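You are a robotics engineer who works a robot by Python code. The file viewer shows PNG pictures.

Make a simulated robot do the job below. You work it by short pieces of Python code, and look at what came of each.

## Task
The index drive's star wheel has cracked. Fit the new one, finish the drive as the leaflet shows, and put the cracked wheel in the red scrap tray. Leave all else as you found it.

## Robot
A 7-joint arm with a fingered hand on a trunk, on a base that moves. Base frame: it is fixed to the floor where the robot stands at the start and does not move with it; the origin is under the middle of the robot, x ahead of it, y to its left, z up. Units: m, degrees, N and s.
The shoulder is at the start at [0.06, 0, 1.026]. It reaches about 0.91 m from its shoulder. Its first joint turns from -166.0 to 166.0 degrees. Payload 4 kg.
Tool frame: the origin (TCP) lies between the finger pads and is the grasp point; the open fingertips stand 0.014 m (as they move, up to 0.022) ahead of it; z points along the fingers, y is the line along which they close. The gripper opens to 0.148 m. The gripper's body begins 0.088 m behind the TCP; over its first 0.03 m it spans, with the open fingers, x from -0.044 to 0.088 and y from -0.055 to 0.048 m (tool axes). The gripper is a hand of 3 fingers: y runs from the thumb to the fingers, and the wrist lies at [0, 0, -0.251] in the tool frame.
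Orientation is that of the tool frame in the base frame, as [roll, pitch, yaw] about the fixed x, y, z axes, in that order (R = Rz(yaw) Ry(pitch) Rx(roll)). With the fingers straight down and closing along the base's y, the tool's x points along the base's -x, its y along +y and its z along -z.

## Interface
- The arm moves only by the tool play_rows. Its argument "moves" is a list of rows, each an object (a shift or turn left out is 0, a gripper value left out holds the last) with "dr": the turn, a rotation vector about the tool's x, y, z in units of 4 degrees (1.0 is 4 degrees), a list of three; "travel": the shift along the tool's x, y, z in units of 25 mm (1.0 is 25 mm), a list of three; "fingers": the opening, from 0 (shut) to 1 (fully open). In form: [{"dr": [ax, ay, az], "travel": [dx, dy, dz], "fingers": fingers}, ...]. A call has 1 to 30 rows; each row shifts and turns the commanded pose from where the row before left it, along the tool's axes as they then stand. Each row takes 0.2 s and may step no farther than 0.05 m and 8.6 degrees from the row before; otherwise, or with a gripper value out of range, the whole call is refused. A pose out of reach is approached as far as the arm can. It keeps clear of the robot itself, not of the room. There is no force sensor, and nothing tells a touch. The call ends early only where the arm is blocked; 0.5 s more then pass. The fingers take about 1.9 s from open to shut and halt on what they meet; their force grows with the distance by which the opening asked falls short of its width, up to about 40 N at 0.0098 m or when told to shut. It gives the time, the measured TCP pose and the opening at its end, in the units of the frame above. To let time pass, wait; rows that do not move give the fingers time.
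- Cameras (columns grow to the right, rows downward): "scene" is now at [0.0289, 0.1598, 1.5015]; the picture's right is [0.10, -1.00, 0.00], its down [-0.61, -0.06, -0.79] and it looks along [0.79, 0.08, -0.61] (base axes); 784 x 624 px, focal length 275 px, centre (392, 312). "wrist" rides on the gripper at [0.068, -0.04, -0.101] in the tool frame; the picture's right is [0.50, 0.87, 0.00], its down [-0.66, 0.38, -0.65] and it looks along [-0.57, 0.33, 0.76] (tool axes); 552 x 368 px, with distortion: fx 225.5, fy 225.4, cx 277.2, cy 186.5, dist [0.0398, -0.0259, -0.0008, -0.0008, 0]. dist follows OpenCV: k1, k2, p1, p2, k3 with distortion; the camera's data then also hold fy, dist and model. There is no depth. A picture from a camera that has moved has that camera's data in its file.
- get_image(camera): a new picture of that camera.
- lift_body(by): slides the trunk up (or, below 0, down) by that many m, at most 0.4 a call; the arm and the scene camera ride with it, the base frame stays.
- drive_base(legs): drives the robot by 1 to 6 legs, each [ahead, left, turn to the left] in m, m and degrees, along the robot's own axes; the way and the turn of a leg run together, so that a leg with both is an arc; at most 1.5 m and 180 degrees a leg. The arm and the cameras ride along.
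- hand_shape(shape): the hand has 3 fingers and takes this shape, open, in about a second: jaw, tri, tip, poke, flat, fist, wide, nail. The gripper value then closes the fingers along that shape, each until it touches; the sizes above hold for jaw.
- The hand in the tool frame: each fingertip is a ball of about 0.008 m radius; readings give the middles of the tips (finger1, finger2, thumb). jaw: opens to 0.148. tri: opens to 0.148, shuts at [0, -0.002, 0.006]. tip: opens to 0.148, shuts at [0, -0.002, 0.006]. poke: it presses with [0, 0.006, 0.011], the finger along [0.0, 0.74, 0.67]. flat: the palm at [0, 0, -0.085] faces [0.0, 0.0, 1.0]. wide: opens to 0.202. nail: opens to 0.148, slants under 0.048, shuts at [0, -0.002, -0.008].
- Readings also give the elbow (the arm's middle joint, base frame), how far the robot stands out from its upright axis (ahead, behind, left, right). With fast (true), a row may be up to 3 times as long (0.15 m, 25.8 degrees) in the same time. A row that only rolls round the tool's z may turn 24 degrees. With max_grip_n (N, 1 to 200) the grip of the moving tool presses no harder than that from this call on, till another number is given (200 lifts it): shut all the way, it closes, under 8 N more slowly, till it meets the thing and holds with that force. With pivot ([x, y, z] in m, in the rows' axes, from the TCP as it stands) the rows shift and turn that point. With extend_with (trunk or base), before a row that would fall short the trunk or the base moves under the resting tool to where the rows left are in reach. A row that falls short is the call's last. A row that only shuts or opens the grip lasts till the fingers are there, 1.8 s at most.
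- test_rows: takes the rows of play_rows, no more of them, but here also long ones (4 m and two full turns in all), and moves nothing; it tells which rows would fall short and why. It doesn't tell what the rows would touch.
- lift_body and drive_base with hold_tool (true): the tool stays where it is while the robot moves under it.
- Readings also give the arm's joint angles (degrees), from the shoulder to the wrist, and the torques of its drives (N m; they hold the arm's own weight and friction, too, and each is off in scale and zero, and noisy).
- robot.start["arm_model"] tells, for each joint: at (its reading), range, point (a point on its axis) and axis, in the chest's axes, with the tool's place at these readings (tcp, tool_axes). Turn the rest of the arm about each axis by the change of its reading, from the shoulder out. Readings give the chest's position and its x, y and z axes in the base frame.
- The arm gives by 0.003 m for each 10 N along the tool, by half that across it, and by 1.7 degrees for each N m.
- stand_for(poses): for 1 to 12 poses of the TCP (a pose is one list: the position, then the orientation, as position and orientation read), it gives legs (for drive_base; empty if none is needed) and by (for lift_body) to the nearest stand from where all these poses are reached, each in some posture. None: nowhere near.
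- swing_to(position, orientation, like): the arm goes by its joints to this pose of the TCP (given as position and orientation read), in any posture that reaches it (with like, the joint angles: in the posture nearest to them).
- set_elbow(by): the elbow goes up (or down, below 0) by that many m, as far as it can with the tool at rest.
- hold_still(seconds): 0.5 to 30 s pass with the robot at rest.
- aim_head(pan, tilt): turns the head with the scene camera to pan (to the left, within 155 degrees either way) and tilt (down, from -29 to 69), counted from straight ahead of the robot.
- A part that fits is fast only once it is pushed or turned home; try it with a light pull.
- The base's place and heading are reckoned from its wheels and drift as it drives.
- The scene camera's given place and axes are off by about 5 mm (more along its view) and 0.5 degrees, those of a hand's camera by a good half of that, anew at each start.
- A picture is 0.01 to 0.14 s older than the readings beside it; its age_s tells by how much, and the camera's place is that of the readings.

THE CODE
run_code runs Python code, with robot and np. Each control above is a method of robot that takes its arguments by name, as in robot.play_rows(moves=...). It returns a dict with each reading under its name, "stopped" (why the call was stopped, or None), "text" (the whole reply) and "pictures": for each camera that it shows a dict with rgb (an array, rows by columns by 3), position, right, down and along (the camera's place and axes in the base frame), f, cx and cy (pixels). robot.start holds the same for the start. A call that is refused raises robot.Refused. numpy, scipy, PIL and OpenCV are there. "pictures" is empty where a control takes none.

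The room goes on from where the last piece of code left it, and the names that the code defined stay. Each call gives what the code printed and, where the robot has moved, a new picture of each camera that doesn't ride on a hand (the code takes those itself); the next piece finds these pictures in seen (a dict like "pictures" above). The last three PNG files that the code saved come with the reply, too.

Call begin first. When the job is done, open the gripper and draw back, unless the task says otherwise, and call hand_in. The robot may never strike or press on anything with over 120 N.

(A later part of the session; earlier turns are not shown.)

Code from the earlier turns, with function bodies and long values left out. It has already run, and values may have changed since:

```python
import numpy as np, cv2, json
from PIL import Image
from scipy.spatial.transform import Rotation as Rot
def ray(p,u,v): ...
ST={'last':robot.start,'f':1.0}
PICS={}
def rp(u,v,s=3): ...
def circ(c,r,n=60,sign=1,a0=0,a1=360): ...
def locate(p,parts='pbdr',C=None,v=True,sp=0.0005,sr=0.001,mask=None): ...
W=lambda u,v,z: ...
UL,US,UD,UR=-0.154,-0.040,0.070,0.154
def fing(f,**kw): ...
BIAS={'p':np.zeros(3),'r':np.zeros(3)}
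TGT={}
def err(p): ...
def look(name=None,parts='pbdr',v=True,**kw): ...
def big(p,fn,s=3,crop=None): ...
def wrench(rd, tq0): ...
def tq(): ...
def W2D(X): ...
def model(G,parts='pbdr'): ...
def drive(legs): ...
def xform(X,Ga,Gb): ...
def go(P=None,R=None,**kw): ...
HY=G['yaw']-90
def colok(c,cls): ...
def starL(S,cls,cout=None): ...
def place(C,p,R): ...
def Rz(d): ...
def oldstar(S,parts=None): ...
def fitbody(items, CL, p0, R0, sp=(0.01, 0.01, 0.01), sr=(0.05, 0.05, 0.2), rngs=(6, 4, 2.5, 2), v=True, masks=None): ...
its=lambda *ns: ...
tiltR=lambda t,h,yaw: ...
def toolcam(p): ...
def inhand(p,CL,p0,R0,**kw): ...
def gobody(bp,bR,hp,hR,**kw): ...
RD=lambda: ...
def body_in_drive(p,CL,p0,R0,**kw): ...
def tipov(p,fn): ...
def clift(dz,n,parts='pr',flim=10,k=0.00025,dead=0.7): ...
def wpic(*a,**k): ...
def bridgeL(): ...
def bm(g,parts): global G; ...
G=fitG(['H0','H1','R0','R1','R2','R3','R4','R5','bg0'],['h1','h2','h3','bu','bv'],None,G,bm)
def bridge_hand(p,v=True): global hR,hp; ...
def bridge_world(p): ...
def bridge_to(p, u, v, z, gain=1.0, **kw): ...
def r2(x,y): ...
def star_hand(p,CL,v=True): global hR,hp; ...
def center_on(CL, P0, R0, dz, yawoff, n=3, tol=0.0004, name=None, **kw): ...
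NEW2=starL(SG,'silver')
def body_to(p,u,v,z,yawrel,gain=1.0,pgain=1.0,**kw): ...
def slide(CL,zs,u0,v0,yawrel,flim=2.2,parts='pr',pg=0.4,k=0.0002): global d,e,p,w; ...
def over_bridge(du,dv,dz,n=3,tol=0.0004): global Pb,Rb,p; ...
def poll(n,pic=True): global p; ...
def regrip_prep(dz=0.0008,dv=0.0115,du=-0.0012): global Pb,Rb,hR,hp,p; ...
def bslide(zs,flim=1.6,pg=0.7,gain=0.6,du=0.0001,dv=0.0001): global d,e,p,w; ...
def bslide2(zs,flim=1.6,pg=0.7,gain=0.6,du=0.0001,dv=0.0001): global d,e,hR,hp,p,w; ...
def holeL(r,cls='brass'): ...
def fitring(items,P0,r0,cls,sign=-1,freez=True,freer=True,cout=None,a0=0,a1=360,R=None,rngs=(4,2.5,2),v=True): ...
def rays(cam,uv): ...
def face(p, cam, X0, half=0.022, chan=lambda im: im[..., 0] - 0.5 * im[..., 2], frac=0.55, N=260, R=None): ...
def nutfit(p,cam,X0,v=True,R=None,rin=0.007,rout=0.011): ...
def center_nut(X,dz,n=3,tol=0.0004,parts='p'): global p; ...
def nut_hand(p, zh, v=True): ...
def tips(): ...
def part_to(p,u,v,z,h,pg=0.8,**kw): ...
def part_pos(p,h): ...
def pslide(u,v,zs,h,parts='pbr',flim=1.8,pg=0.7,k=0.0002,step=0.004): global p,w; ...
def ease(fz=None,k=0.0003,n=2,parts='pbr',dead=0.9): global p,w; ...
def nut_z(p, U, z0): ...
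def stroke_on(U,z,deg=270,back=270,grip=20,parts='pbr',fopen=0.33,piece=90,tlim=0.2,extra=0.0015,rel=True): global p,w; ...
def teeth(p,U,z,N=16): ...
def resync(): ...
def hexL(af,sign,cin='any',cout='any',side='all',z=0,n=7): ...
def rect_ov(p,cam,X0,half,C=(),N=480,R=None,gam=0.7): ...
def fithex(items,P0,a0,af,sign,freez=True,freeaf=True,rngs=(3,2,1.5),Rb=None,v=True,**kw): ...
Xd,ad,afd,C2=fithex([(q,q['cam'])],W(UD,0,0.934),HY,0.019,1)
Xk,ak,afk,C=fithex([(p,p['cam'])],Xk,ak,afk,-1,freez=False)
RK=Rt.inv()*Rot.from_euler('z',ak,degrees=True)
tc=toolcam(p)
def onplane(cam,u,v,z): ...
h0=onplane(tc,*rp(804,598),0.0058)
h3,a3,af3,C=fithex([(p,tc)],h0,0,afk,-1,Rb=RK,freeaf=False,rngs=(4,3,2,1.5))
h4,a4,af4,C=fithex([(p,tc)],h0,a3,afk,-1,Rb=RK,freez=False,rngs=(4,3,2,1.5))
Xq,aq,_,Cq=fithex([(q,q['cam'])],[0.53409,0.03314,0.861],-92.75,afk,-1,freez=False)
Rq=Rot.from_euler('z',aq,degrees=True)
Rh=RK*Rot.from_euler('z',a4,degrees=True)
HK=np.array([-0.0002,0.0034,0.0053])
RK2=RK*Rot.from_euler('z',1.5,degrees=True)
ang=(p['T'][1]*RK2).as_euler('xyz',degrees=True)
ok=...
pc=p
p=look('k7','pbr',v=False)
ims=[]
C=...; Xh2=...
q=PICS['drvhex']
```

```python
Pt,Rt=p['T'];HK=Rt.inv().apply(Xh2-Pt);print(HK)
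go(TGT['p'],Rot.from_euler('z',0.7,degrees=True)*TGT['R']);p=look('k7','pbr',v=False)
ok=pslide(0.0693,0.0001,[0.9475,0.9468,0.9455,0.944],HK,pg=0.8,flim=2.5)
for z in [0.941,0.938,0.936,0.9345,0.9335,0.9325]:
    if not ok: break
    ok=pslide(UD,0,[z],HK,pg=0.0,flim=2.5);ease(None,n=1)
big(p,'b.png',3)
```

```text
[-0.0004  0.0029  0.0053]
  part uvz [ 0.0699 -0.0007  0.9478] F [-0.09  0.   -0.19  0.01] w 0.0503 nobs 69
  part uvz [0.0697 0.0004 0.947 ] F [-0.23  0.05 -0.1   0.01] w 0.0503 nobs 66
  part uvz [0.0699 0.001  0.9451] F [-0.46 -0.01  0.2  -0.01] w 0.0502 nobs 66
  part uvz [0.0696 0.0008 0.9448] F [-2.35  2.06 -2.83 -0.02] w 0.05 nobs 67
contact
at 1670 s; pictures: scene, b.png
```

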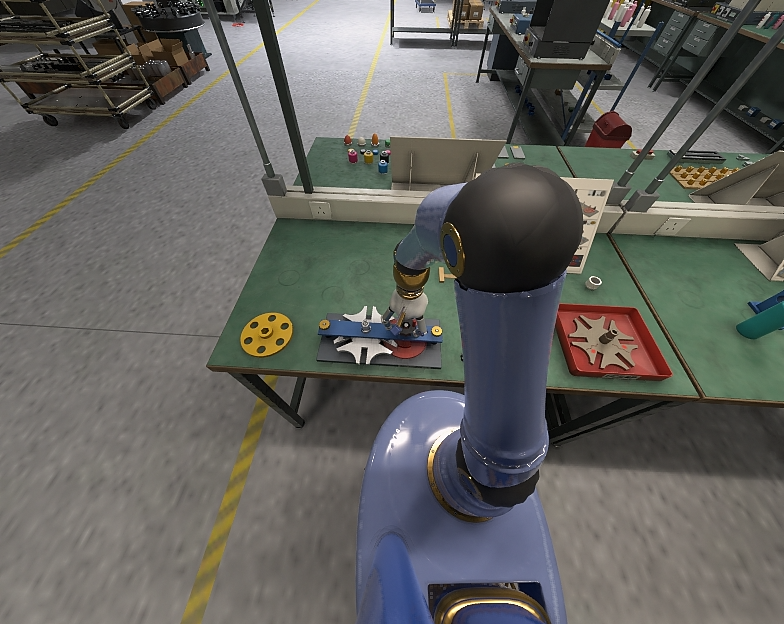

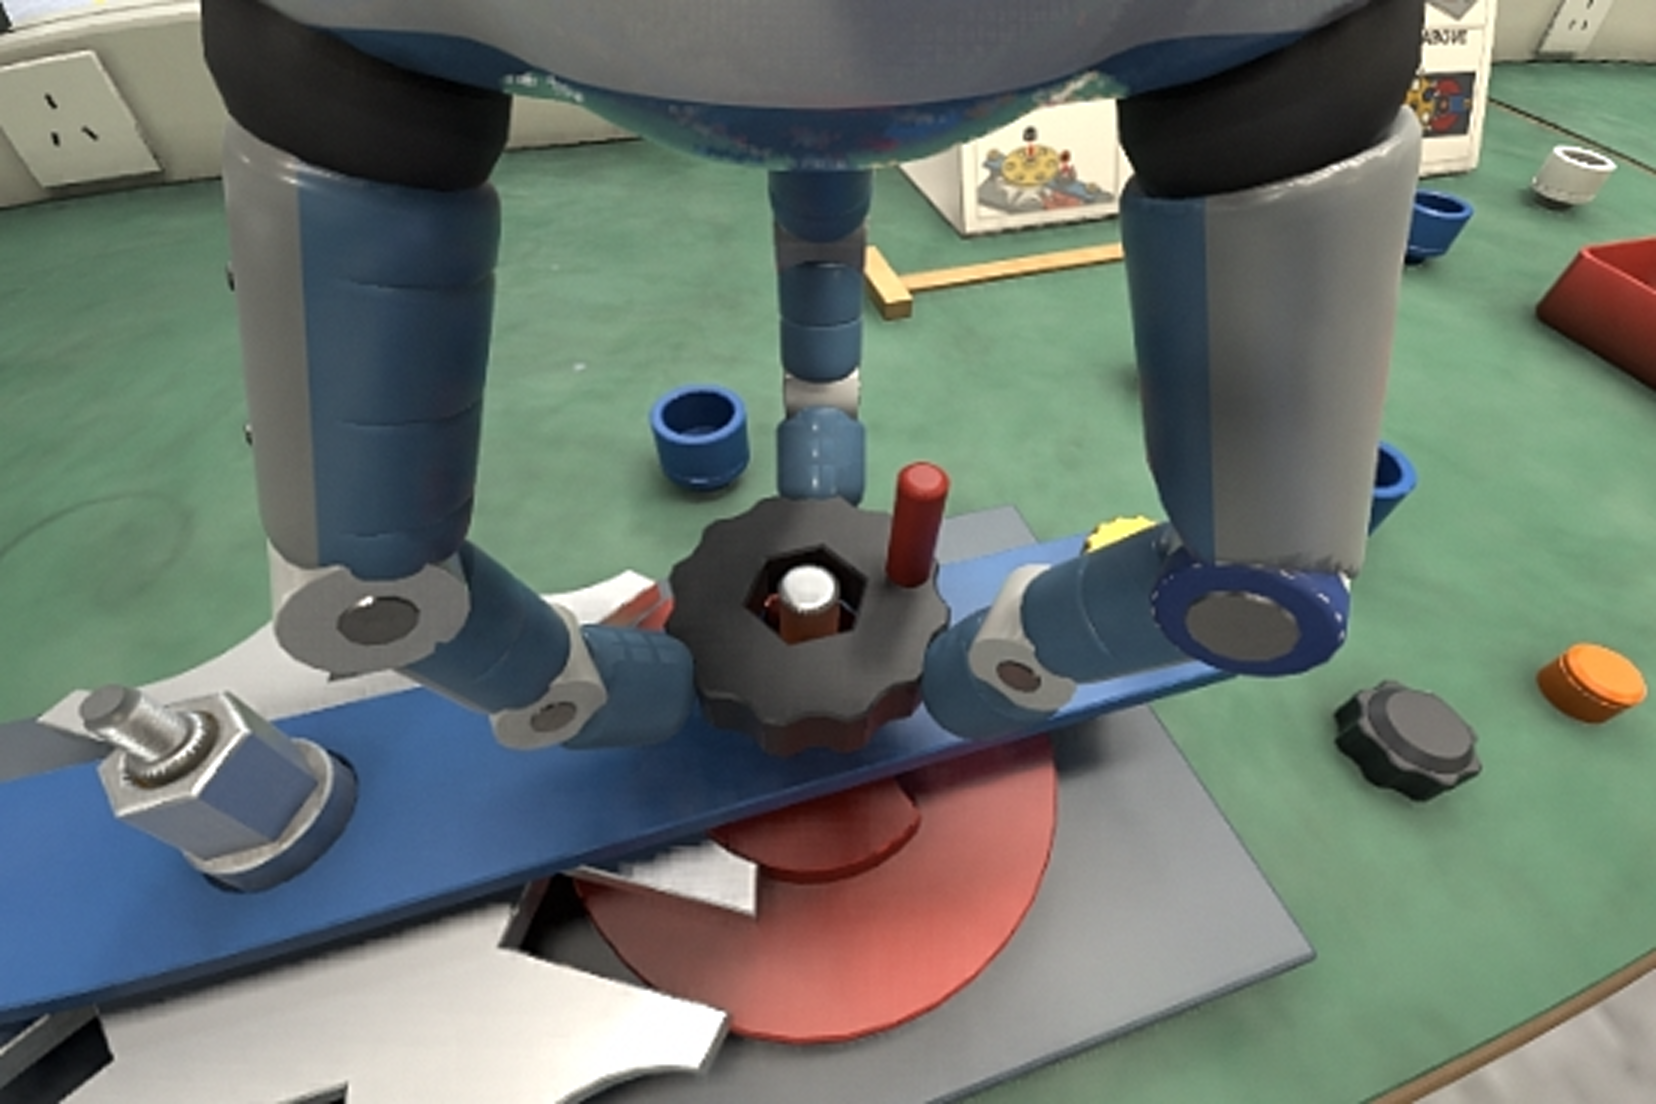

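```python
ease(None,n=2,k=0.00025);print(part_pos(p,HK).round(4))
ok=True
for z in [0.9435,0.941,0.938,0.936,0.9345,0.9335,0.9325]:
    ok=pslide(UD,0,[z],HK,pg=0.0,flim=3.5);ease(None,n=1,k=0.00025)
    if not ok: break
big(p,'b.png',3)
```

```text
ease F [-2.19  2.24 -3.17 -0.  ]
   ease F [-0.7   0.75  0.5   0.01]
[0.07   0.0012 0.9438]
  part uvz [0.07   0.0013 0.9435] F [-0.46  0.46 -0.16  0.03] w 0.0497 nobs 65
  part uvz [0.0696 0.0009 0.9417] F [-0.41  0.3   1.05  0.02] w 0.0497 nobs 66
  part uvz [0.0696 0.0012 0.9376] F [-0.41  0.37  0.1   0.01] w 0.0497 nobs 62
  part uvz [0.0697 0.0016 0.9353] F [-0.44  0.35  0.29  0.  ] w 0.0499 nobs 68
  part uvz [0.0696 0.001  0.935 ] F [-0.66  0.31  0.3   0.01] w 0.0499 nobs 70
  part uvz [0.0699 0.0015 0.9332] F [-0.59  0.38  0.38 -0.03] w 0.0499 nobs 72
  part uvz [0.07   0.0009 0.9333] F [-0.39  0.38 -1.17 -0.  ] w 0.0499 nobs 68
at 1679 s; pictures: scene, b.png
```

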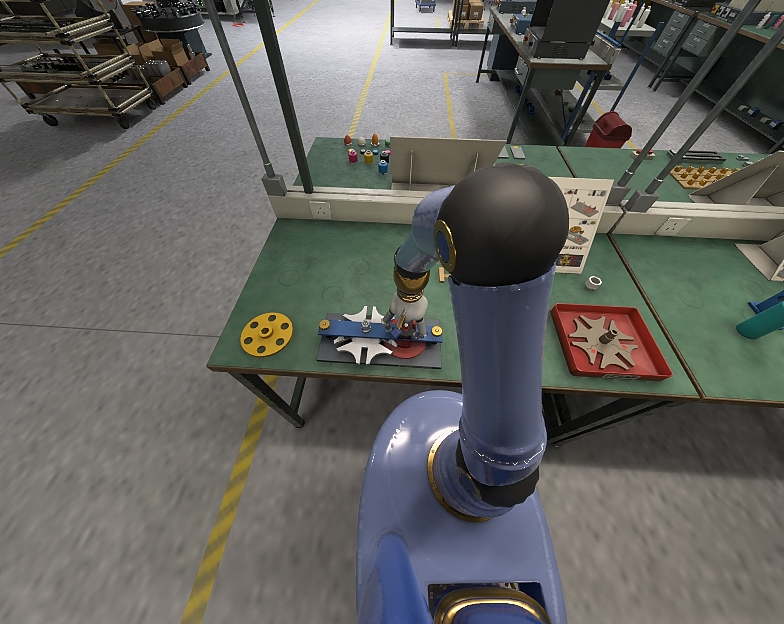

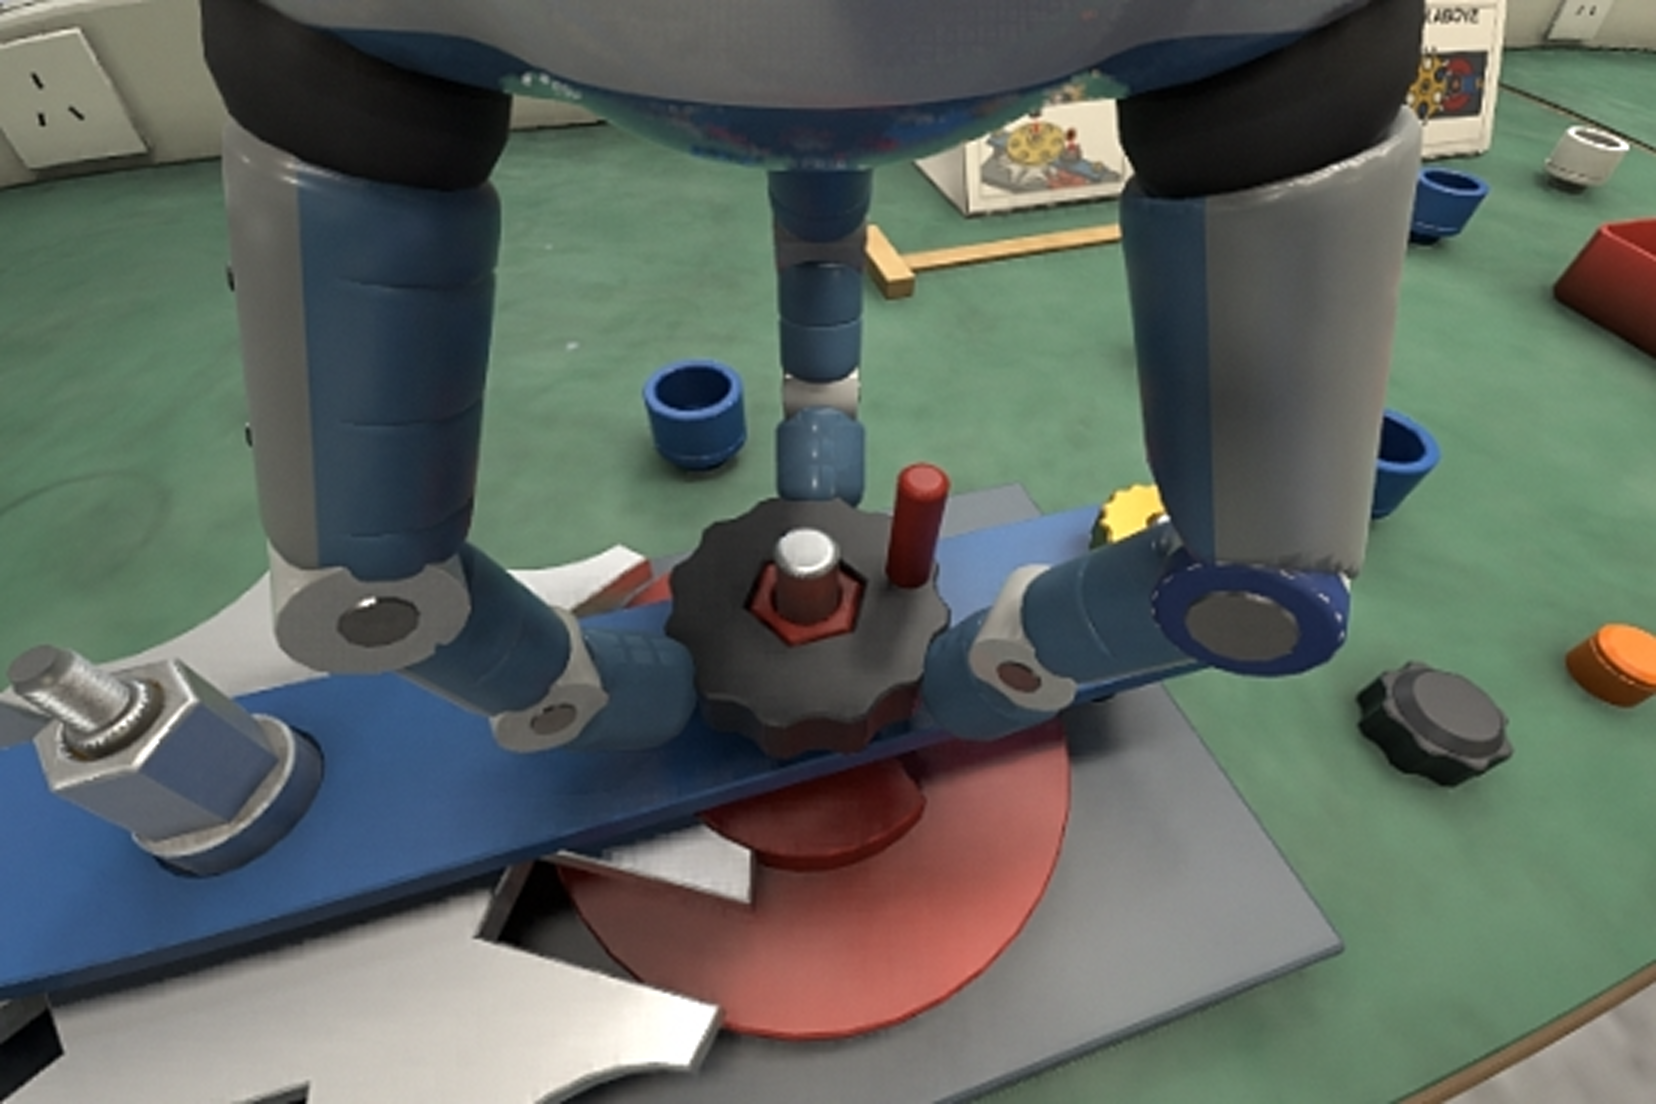

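```python
ok=pslide(UD,0,[0.9322,0.9318],HK,pg=0.0,flim=4)
go(TGT['p']+[0,0,0.0015],step=0.002)
fing(0.5);p=look('k8','pbr');big(p,'a.png',2)
go(TGT['p']+[0,0,0.06],step=0.012)
p=look('k9','pbr');e,er=err(p);BIAS['p']+=e;resync()
go([0.61,0.55,1.02],150,step=0.035)
fing(0.45)
go([0.6121,0.7859,1.0],150,step=0.035)
go([0.6121,0.7859,0.93],150,step=0.02)
p=look('dial1','p');big(p,'b.png',3)
```

```text
part uvz [0.07   0.0009 0.9332] F [-0.36  0.22 -3.21 -0.02] w 0.0499 nobs 69
  part uvz [0.0699 0.0011 0.9329] F [-0.4   0.84 -5.92  0.02] w 0.0502 nobs 68
contact
look n 61 err mm [ 1.05 -0.5  -0.4 ] deg [-0.18 -0.05  0.01] w 0.0737 tq [-0.37, -11.32, -0.34, -4.52, -0.02, 0.01, 0.03]
look n 126 err mm [ 1.31 -0.76 -1.21] deg [-0.25  0.02  0.  ] w 0.0737 tq [-0.2, -9.62, -0.19, -5.25, -0.03, 0.02, -0.01]
look n 2 err mm [-2.42  1.04 -0.6 ] deg [ 0.06 -0.18 -0.15] w 0.0663 tq [-0.06, -22.56, -0.16, -6.48, -0.03, 0.01, -0.01]
at 1692 s; pictures: scene, a.png, b.png
```

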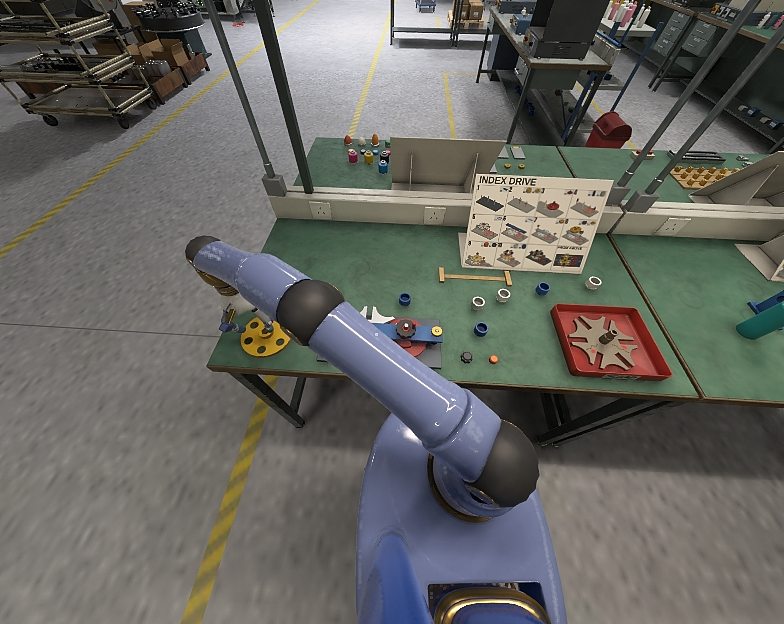

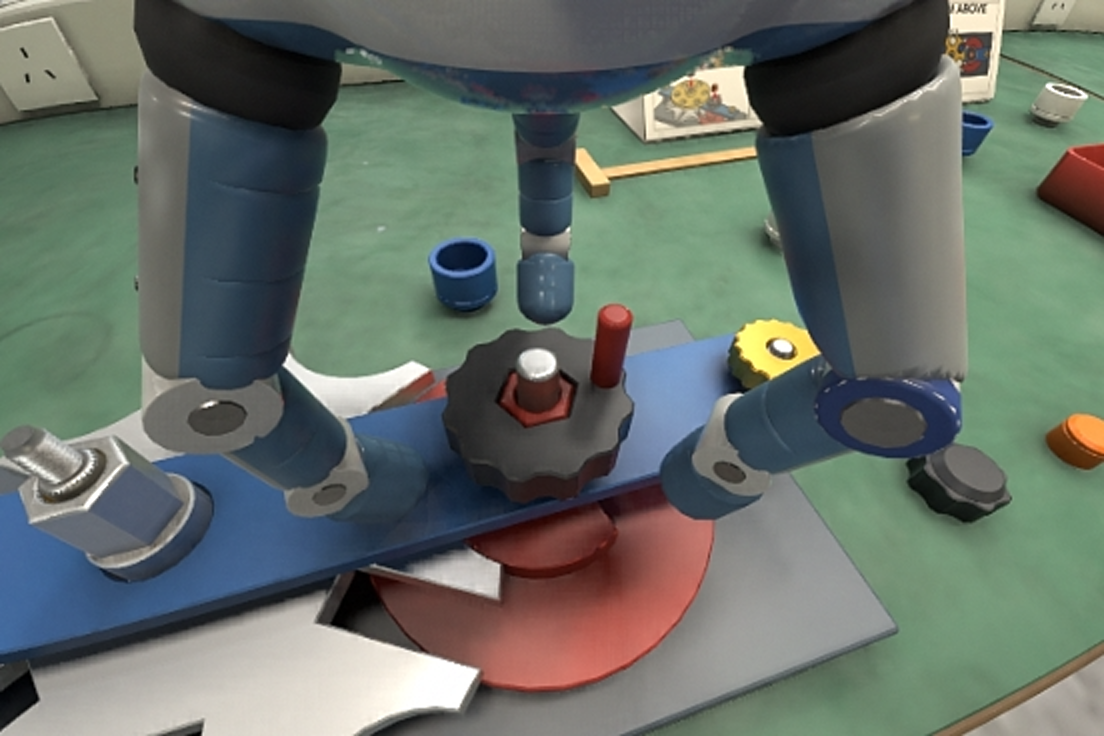

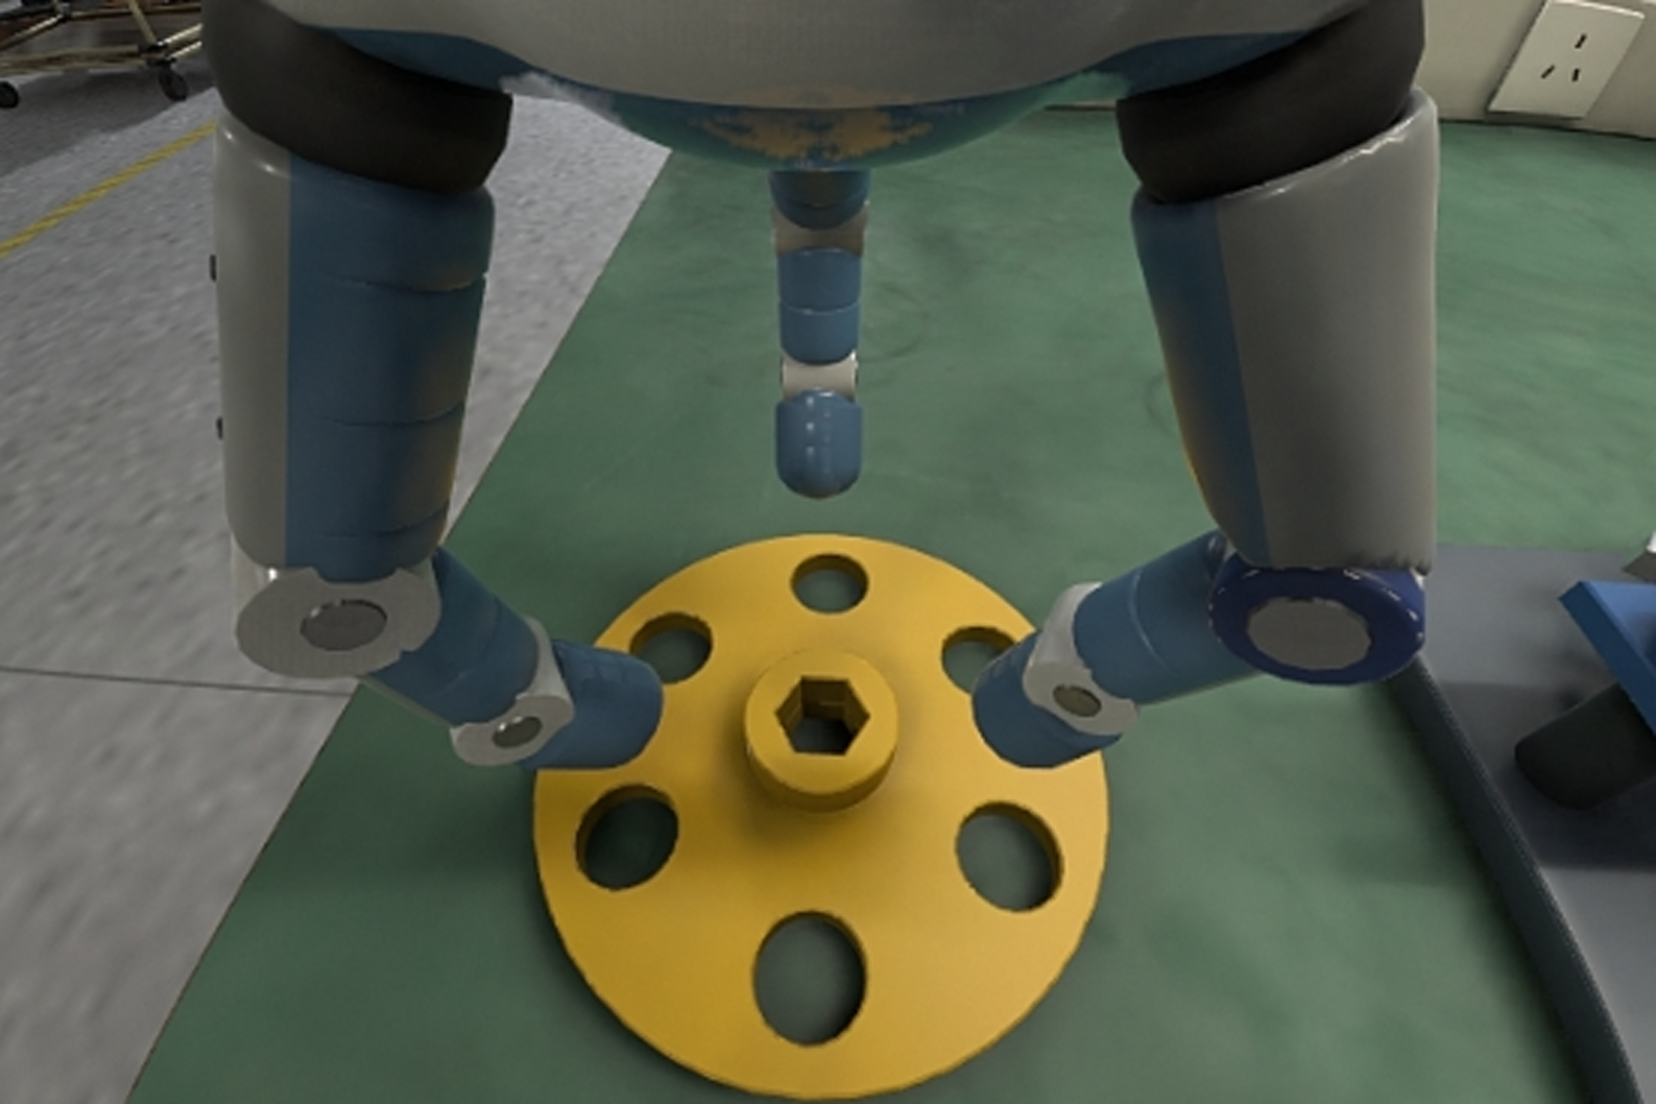

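```python
DL=[(*circ([0,0,0],G['dR'],90,1),'yellow',None)]+[(*circ([G['hR']*np.cos(np.radians(30+60*k)),G['hR']*np.sin(np.radians(30+60*k)),0],G['hr'],30,-1),'yellow',None) for k in range(6)]
Pd,Rd=fitbody([(p,p['cam'])],DL,[0.6121,0.7859,0.8575],RD(),sp=(0.005,0.005,0.002),sr=(0.003,0.003,0.05))
go(TGT['p']+np.r_[(Pd-p['T'][0])[:2],-0.04],step=0.012)
p,Pd,Rd=center_on(DL,Pd,Rd,0.028,0,n=2,sp=(0.004,0.004,0.002),sr=(0.003,0.003,0.05));ST['t0']=tq()
go(TGT['p']-[0,0,0.0105],step=0.004)
p,Pd,Rd=center_on(DL,Pd,Rd,0.0175,0,n=3,sp=(0.004,0.004,0.002),sr=(0.003,0.003,0.05));print(wrench(ST['last'],ST['t0']).round(2))
Xh,ah,afh,C=fithex([(p,p['cam'])],Pd+[0,0,0.0142],Rd.as_euler('xyz',degrees=True)[2],0.021,-1,freez=False);print((Xh-Pd).round(4))
fing(0,max_grip_n=30);p=look('dg','p',v=False);print(wrench(ST['last'],ST['t0']).round(2),ST['last']['grip_width'])
Pt,Rt=p['T'];hp=Rt.inv().apply(Pd-Pt);hR=Rt.inv()*Rd
star_hand(p,DL)
go(TGT['p']+[0,0,0.008],step=0.003);p=look('dg2','p',v=False);star_hand(p,DL);print(wrench(ST['last'],ST['t0']).round(2))
big(p,'a.png',2)
```

```text
body [0.6122 0.7863 0.8577] rpy [  0.07  -0.01 -92.74] n 125 med 0.08 sd [0.05 0.05 0.11] [0.12 0.1  0.07]
  rel err mm [-0.25 -0.12 -4.  ] body [0.612  0.7864 0.8575] [  0.1  -0.  -92.6] n 132
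  rel err mm [-0.37 -0.34 -0.68] body [0.6123 0.7861 0.8578] [  0.   -0.  -92.7] n 134
  rel err mm [-0.46  0.08 -0.99] body [0.6125 0.7852 0.857 ] [  0.2  -0.1 -92.7] n 129
  rel err mm [-0.51 -0.14  0.32] body [0.6125 0.7867 0.8577] [  0.1  -0.1 -92.7] n 128
  rel err mm [ 0.47  0.64 -0.32] body [0.6115 0.7857 0.8583] [  0.2  -0.  -92.7] n 128
[-0.07  0.18 -0.43  0.01]
   hex [611.38 785.45 872.49 -92.97  20.9 ] n 42 med 0.12
[-0.0001 -0.0003  0.0142]
[0.16 0.26 2.72 0.03] 0.0365
   star in hand [-0.29  1.05 16.74] n 115 | uvz [-0.3418 -0.0018  0.8579] rpy [ 0.04 -0.07  1.69]
   star in hand [-0.35  0.93 16.81] n 114 | uvz [-0.3417 -0.0019  0.8672] rpy [-0.16 -0.12  1.46]
[-0.01  0.05  4.09  0.01]
at 1701 s; pictures: scene, a.png
```

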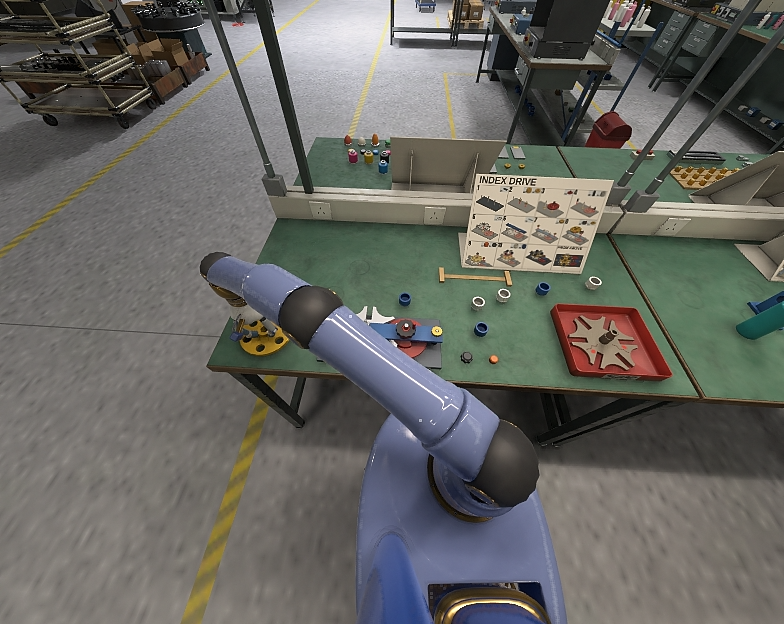

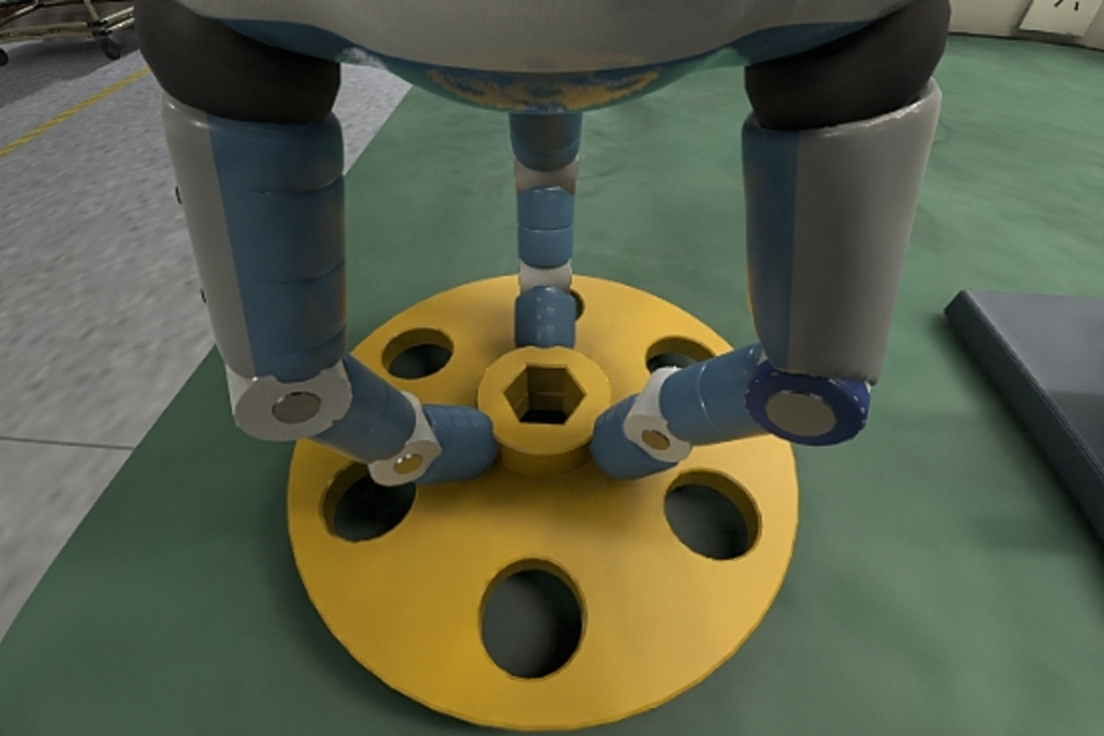

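```python
for nm in ['chk2','k9','drvhex','br_chk']:
    q=PICS[nm];locate(q,'pbr',v=False);print(nm)
    body_in_drive(q,NEW2,W(US,0,0.8923),Rot.from_euler('z',G['yaw']+0.3,degrees=True),sp=(0.002,0.002,0.0003),sr=(0.004,0.004,0.05))
    Xs,as_,afs,C=fithex([(q,q['cam'])],W(US,0,0.9445),HY+0.3,0.0197,1,freez=False,v=False);print('   hex',W2D(Xs).round(4),round(as_-HY,2),round(afs*1e3,2))
go([*TGT['p'][:2],1.005],step=0.02)
go([*W(US,0,0)[:2],1.005],150-1.3,step=0.02)
p=look('d3','pbr');star_hand(p,DL)
body_to(p,-0.0397,0,0.974,0.3,step=0.005)
p=look('d4','pbr');star_hand(p,DL);ST['t0']=tq()
big(p,'a.png',3)
```

```text
chk2
  body uvz [-0.0398  0.0002  0.8925] rpy [-0.13 -0.09 90.31] n 124
   hex [-0.04   -0.0006  0.9445] -0.08 18.76
k9
  body uvz [-0.0398  0.0003  0.8922] rpy [-0.01  0.03 90.34] n 49
   hex [-0.039  -0.0004  0.9445] 2.83 19.26
drvhex
  body uvz [-0.04    0.0004  0.8923] rpy [-0.01  0.08 90.39] n 65
   hex [-0.0391 -0.0005  0.9445] 4.63 19.27
br_chk
  body uvz [-0.0396  0.0002  0.8924] rpy [-0.06  0.17 90.24] n 135
   hex [-0.0392 -0.0005  0.9445] 3.07 19.21
look n 59 err mm [-1.88  0.61  0.54] deg [0.02 0.02 0.41] w 0.0364 tq [-0.09, -13.78, -0.28, -6.77, -0.07, 0.07, 0.01]
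   star in hand [-0.88  0.66 16.91] n 107 | uvz [-0.0407 -0.0008  0.9886] rpy [-0.24  0.17 -0.11]
look n 56 err mm [-1.92 -0.22  0.79] deg [ 0.21  0.17 -0.11] w 0.0364 tq [-0.04, -14.21, -0.21, -6.64, -0.06, 0.02, 0.01]
   star in hand [-0.86  0.65 16.91] n 105 | uvz [-0.0389 -0.0001  0.9743] rpy [-0.17  0.2  -0.22]
at 1709 s; pictures: scene, a.png
```

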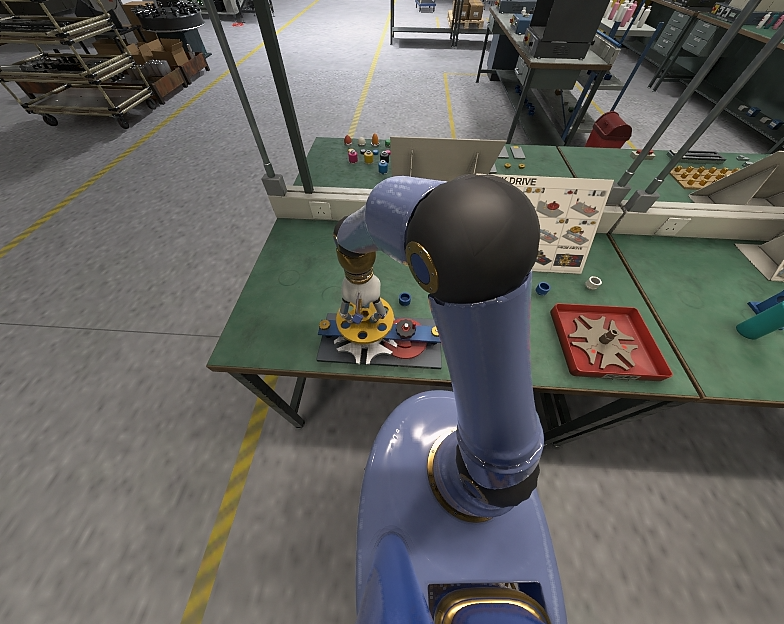

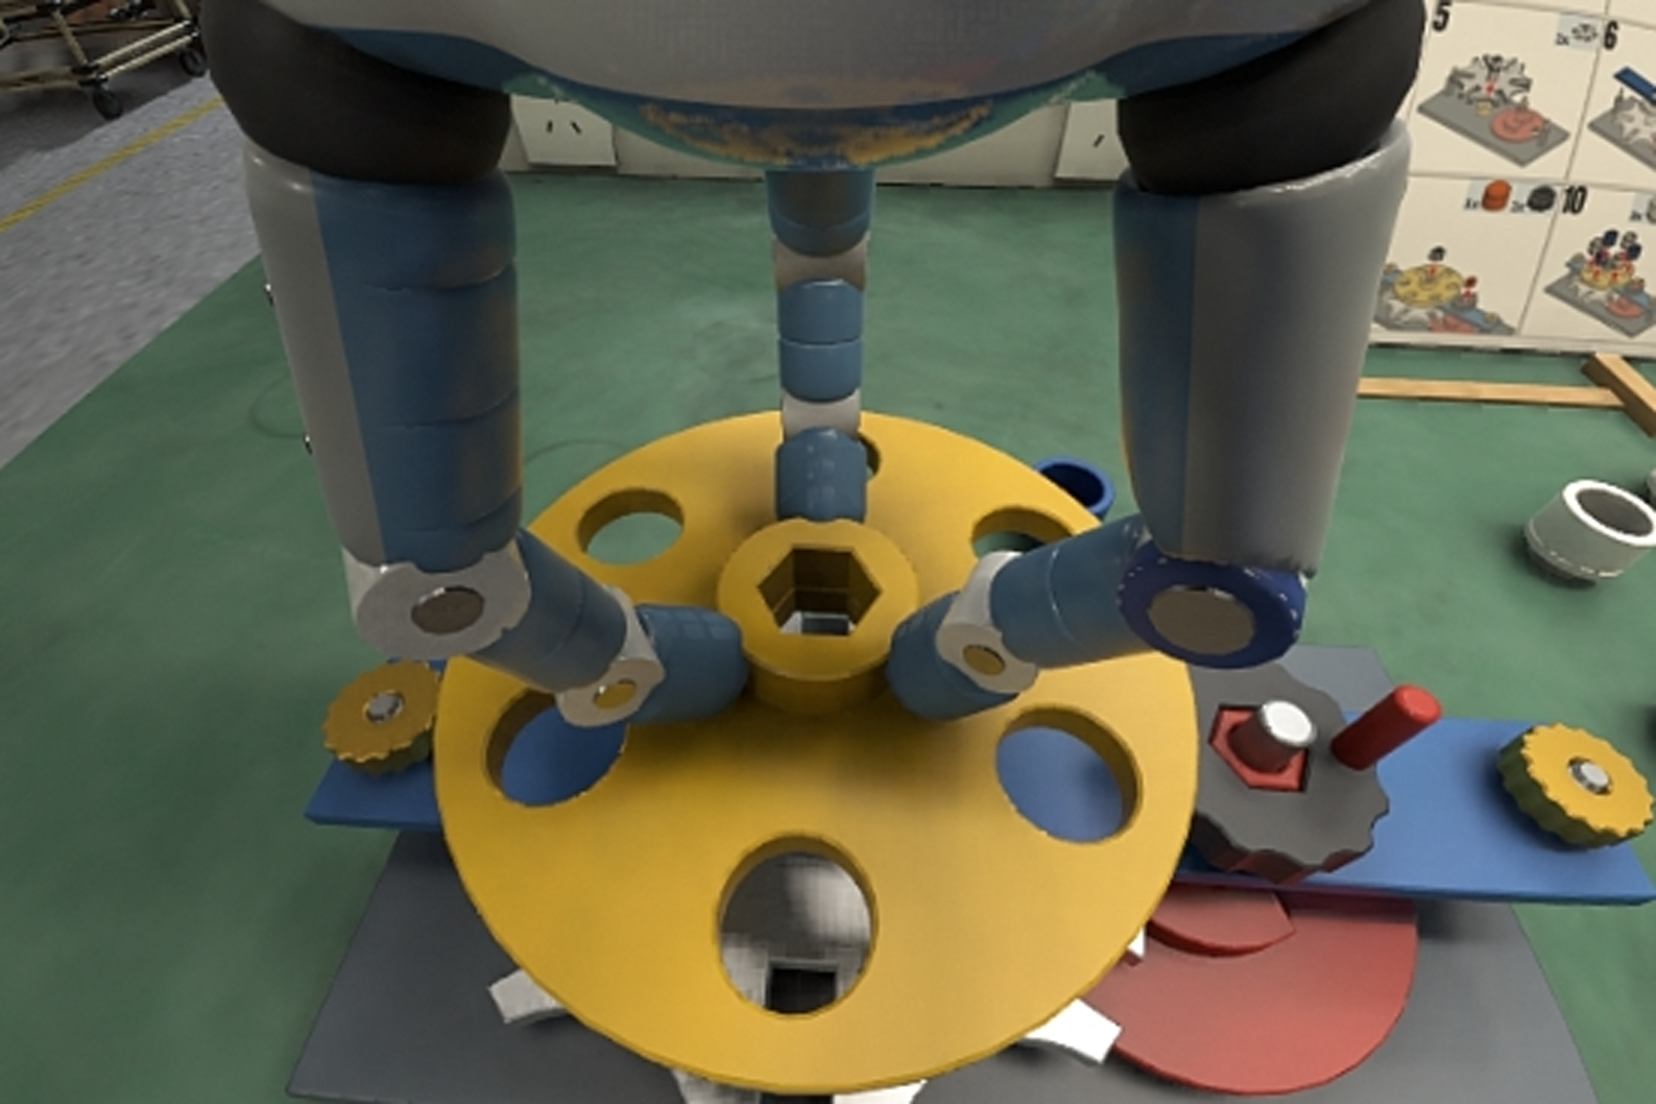

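```python
for z in [0.964,0.957,0.955,0.9545]:
    body_to(p,-0.0398,0.0001,z,0.3,gain=0.6,pgain=0.7,step=0.004)
    p=look('d5','pbr',v=False);d,e=star_hand(p,DL);w=wrench(ST['last'],ST['t0']);print('  F',w.round(2),'nobs',sum(len(o[1]) for o in p['obs']))
    if w[2]<-2.0: break
ST['t0']=tq()
ok=slide(DL,[0.953,0.9518,0.9505,0.949],-0.0398,0.0001,0.3,parts='pbr',pg=0.4,flim=2.2)
big(p,'a.png',3)
```

```text
star in hand [-0.62  0.7  16.9 ] n 108 | uvz [-0.0398  0.0004  0.9643] rpy [ 0.14 -0.28  0.94]
  F [-0.12 -0.14  0.26 -0.  ] nobs 56
   star in hand [-0.73  0.55 16.87] n 109 | uvz [-0.0402  0.0002  0.9565] rpy [ 0.11 -0.31  0.56]
  F [-0.12  0.01 -0.03 -0.01] nobs 55
   star in hand [-0.74  0.57 16.9 ] n 107 | uvz [-0.0395  0.0008  0.9551] rpy [0.06 0.24 0.01]
  F [-0.07 -0.01 -0.09 -0.  ] nobs 60
   star in hand [-0.75  0.57 16.91] n 107 | uvz [-0.0396 -0.0009  0.9549] rpy [0.08 0.3  0.05]
  F [-0.22  0.03  0.46 -0.01] nobs 56
   star in hand [-0.75  0.57 16.91] n 106 | uvz [-0.0398  0.0006  0.953 ] rpy [ 0.1   0.27 -0.03]
      F [-0.04 -0.13 -0.17  0.02] w 0.0367
   star in hand [-0.61  0.59 16.87] n 108 | uvz [-0.0401 -0.0009  0.9512] rpy [0.27 0.19 0.48]
      F [ 0.02 -0.07 -0.37 -0.03] w 0.0359
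   star in hand [-0.6   0.59 16.88] n 107 | uvz [-0.0394 -0.0004  0.9508] rpy [0.31 0.18 0.46]
      F [ 0.24 -0.19 -0.16 -0.  ] w 0.0359
   star in hand [-0.58  0.57 16.87] n 109 | uvz [-0.0399  0.0003  0.9489] rpy [0.33 0.14 0.4 ]
      F [-0.04 -0.13 -0.46  0.03] w 0.0359
at 1718 s; pictures: scene, a.png
```

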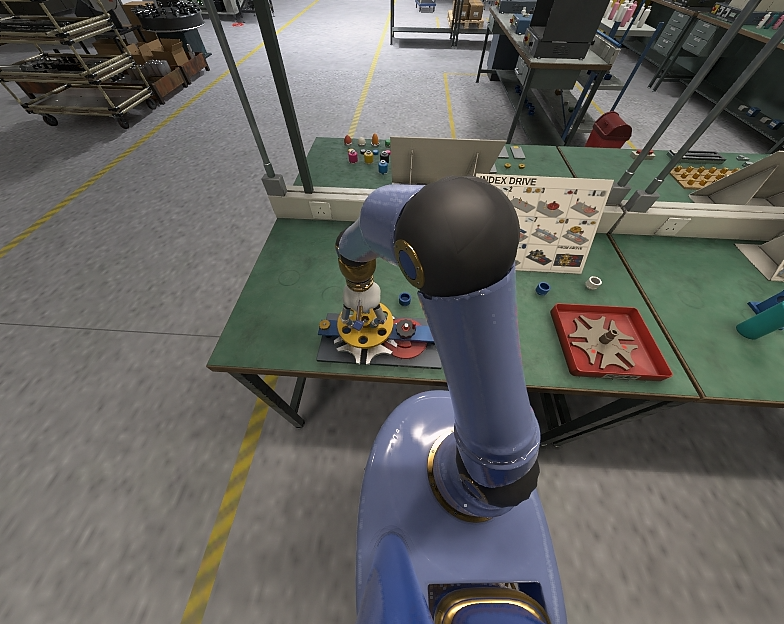

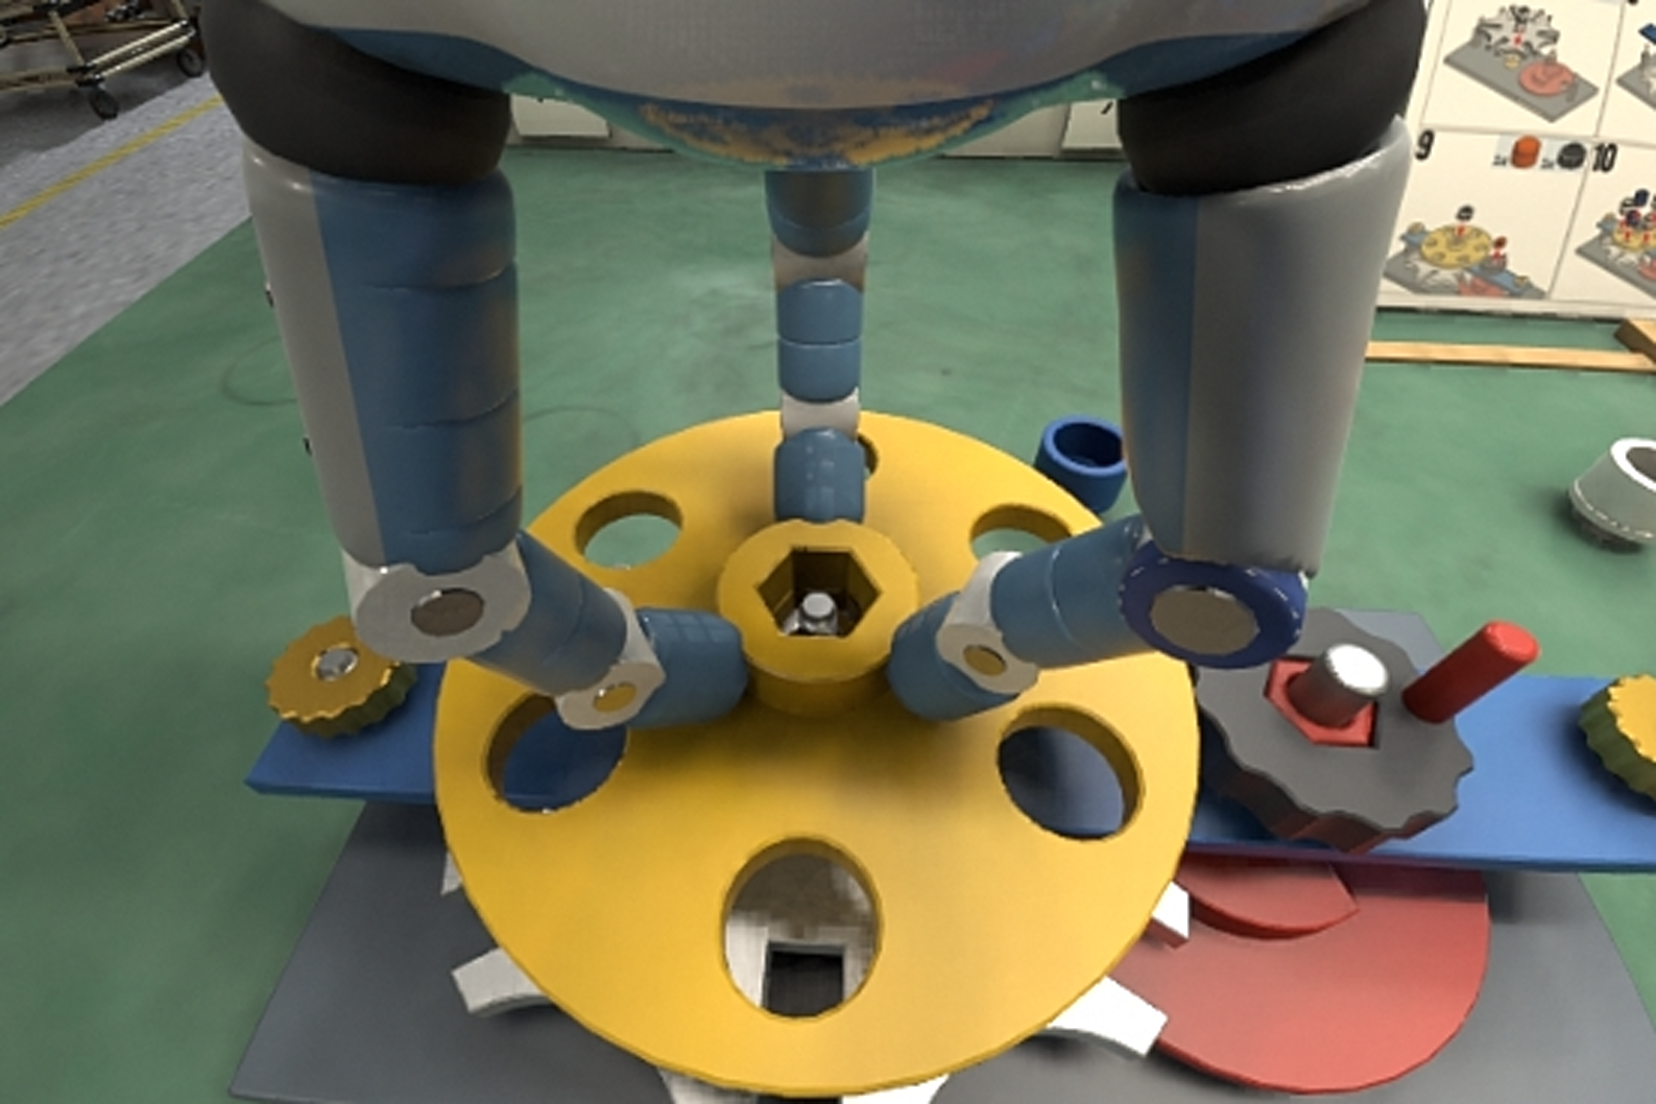

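```python
ok=slide(DL,[0.945,0.941,0.937,0.9345,0.9325,0.931,0.9298,0.929,0.9285],-0.0398,0.0001,0.3,parts='pbr',pg=0.15,flim=5)
big(p,'a.png',2)
```

```text
star in hand [-0.55  0.54 16.91] n 108 | uvz [-0.0397  0.0005  0.9453] rpy [0.21 0.12 0.43]
      F [ 0.79 -0.03  0.05  0.02] w 0.0359
   star in hand [-0.61  0.56 16.92] n 109 | uvz [-0.0407  0.0015  0.9399] rpy [0.27 0.04 0.45]
      F [0.18 0.06 0.13 0.02] w 0.0359
   star in hand [-0.69  0.62 16.95] n 108 | uvz [-0.0392  0.001   0.9378] rpy [ 0.2   0.01 -0.21]
      F [ 0.72 -0.68 -0.19 -0.01] w 0.0364
   star in hand [-0.73  0.63 16.96] n 108 | uvz [-0.0398  0.0005  0.9341] rpy [ 0.3   0.   -0.22]
      F [-0.23 -0.15 -0.41  0.  ] w 0.0364
   star in hand [-0.73  0.64 17.  ] n 97 | uvz [-0.0405  0.0011  0.9323] rpy [ 0.33 -0.05 -0.2 ]
      F [-0.24 -0.34 -0.22 -0.01] w 0.0364
   star in hand [-0.67  0.66 17.01] n 103 | uvz [-0.0399  0.0002  0.9318] rpy [ 0.38 -0.07 -0.07]
      F [-0.23 -0.21  0.19  0.02] w 0.0365
   star in hand [-0.63  0.7  16.94] n 103 | uvz [-0.0392  0.0007  0.9305] rpy [ 0.22  0.09 -0.06]
      F [-0.26 -0.96 -1.18  0.02] w 0.0365
   star in hand [-0.58  0.53 16.81] n 105 | uvz [-0.0393  0.0007  0.9305] rpy [ 0.1  -0.08  0.04]
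      F [-0.13 -0.23 -4.68  0.02] w 0.0368
   star in hand [-0.73  0.59 16.52] n 102 | uvz [-0.0393  0.0004  0.9305] rpy [ 0.16 -0.01  0.  ]
      F [-1.53  0.2  -9.71 -0.  ] w 0.0366
contact
at 1729 s; pictures: scene, a.png
```

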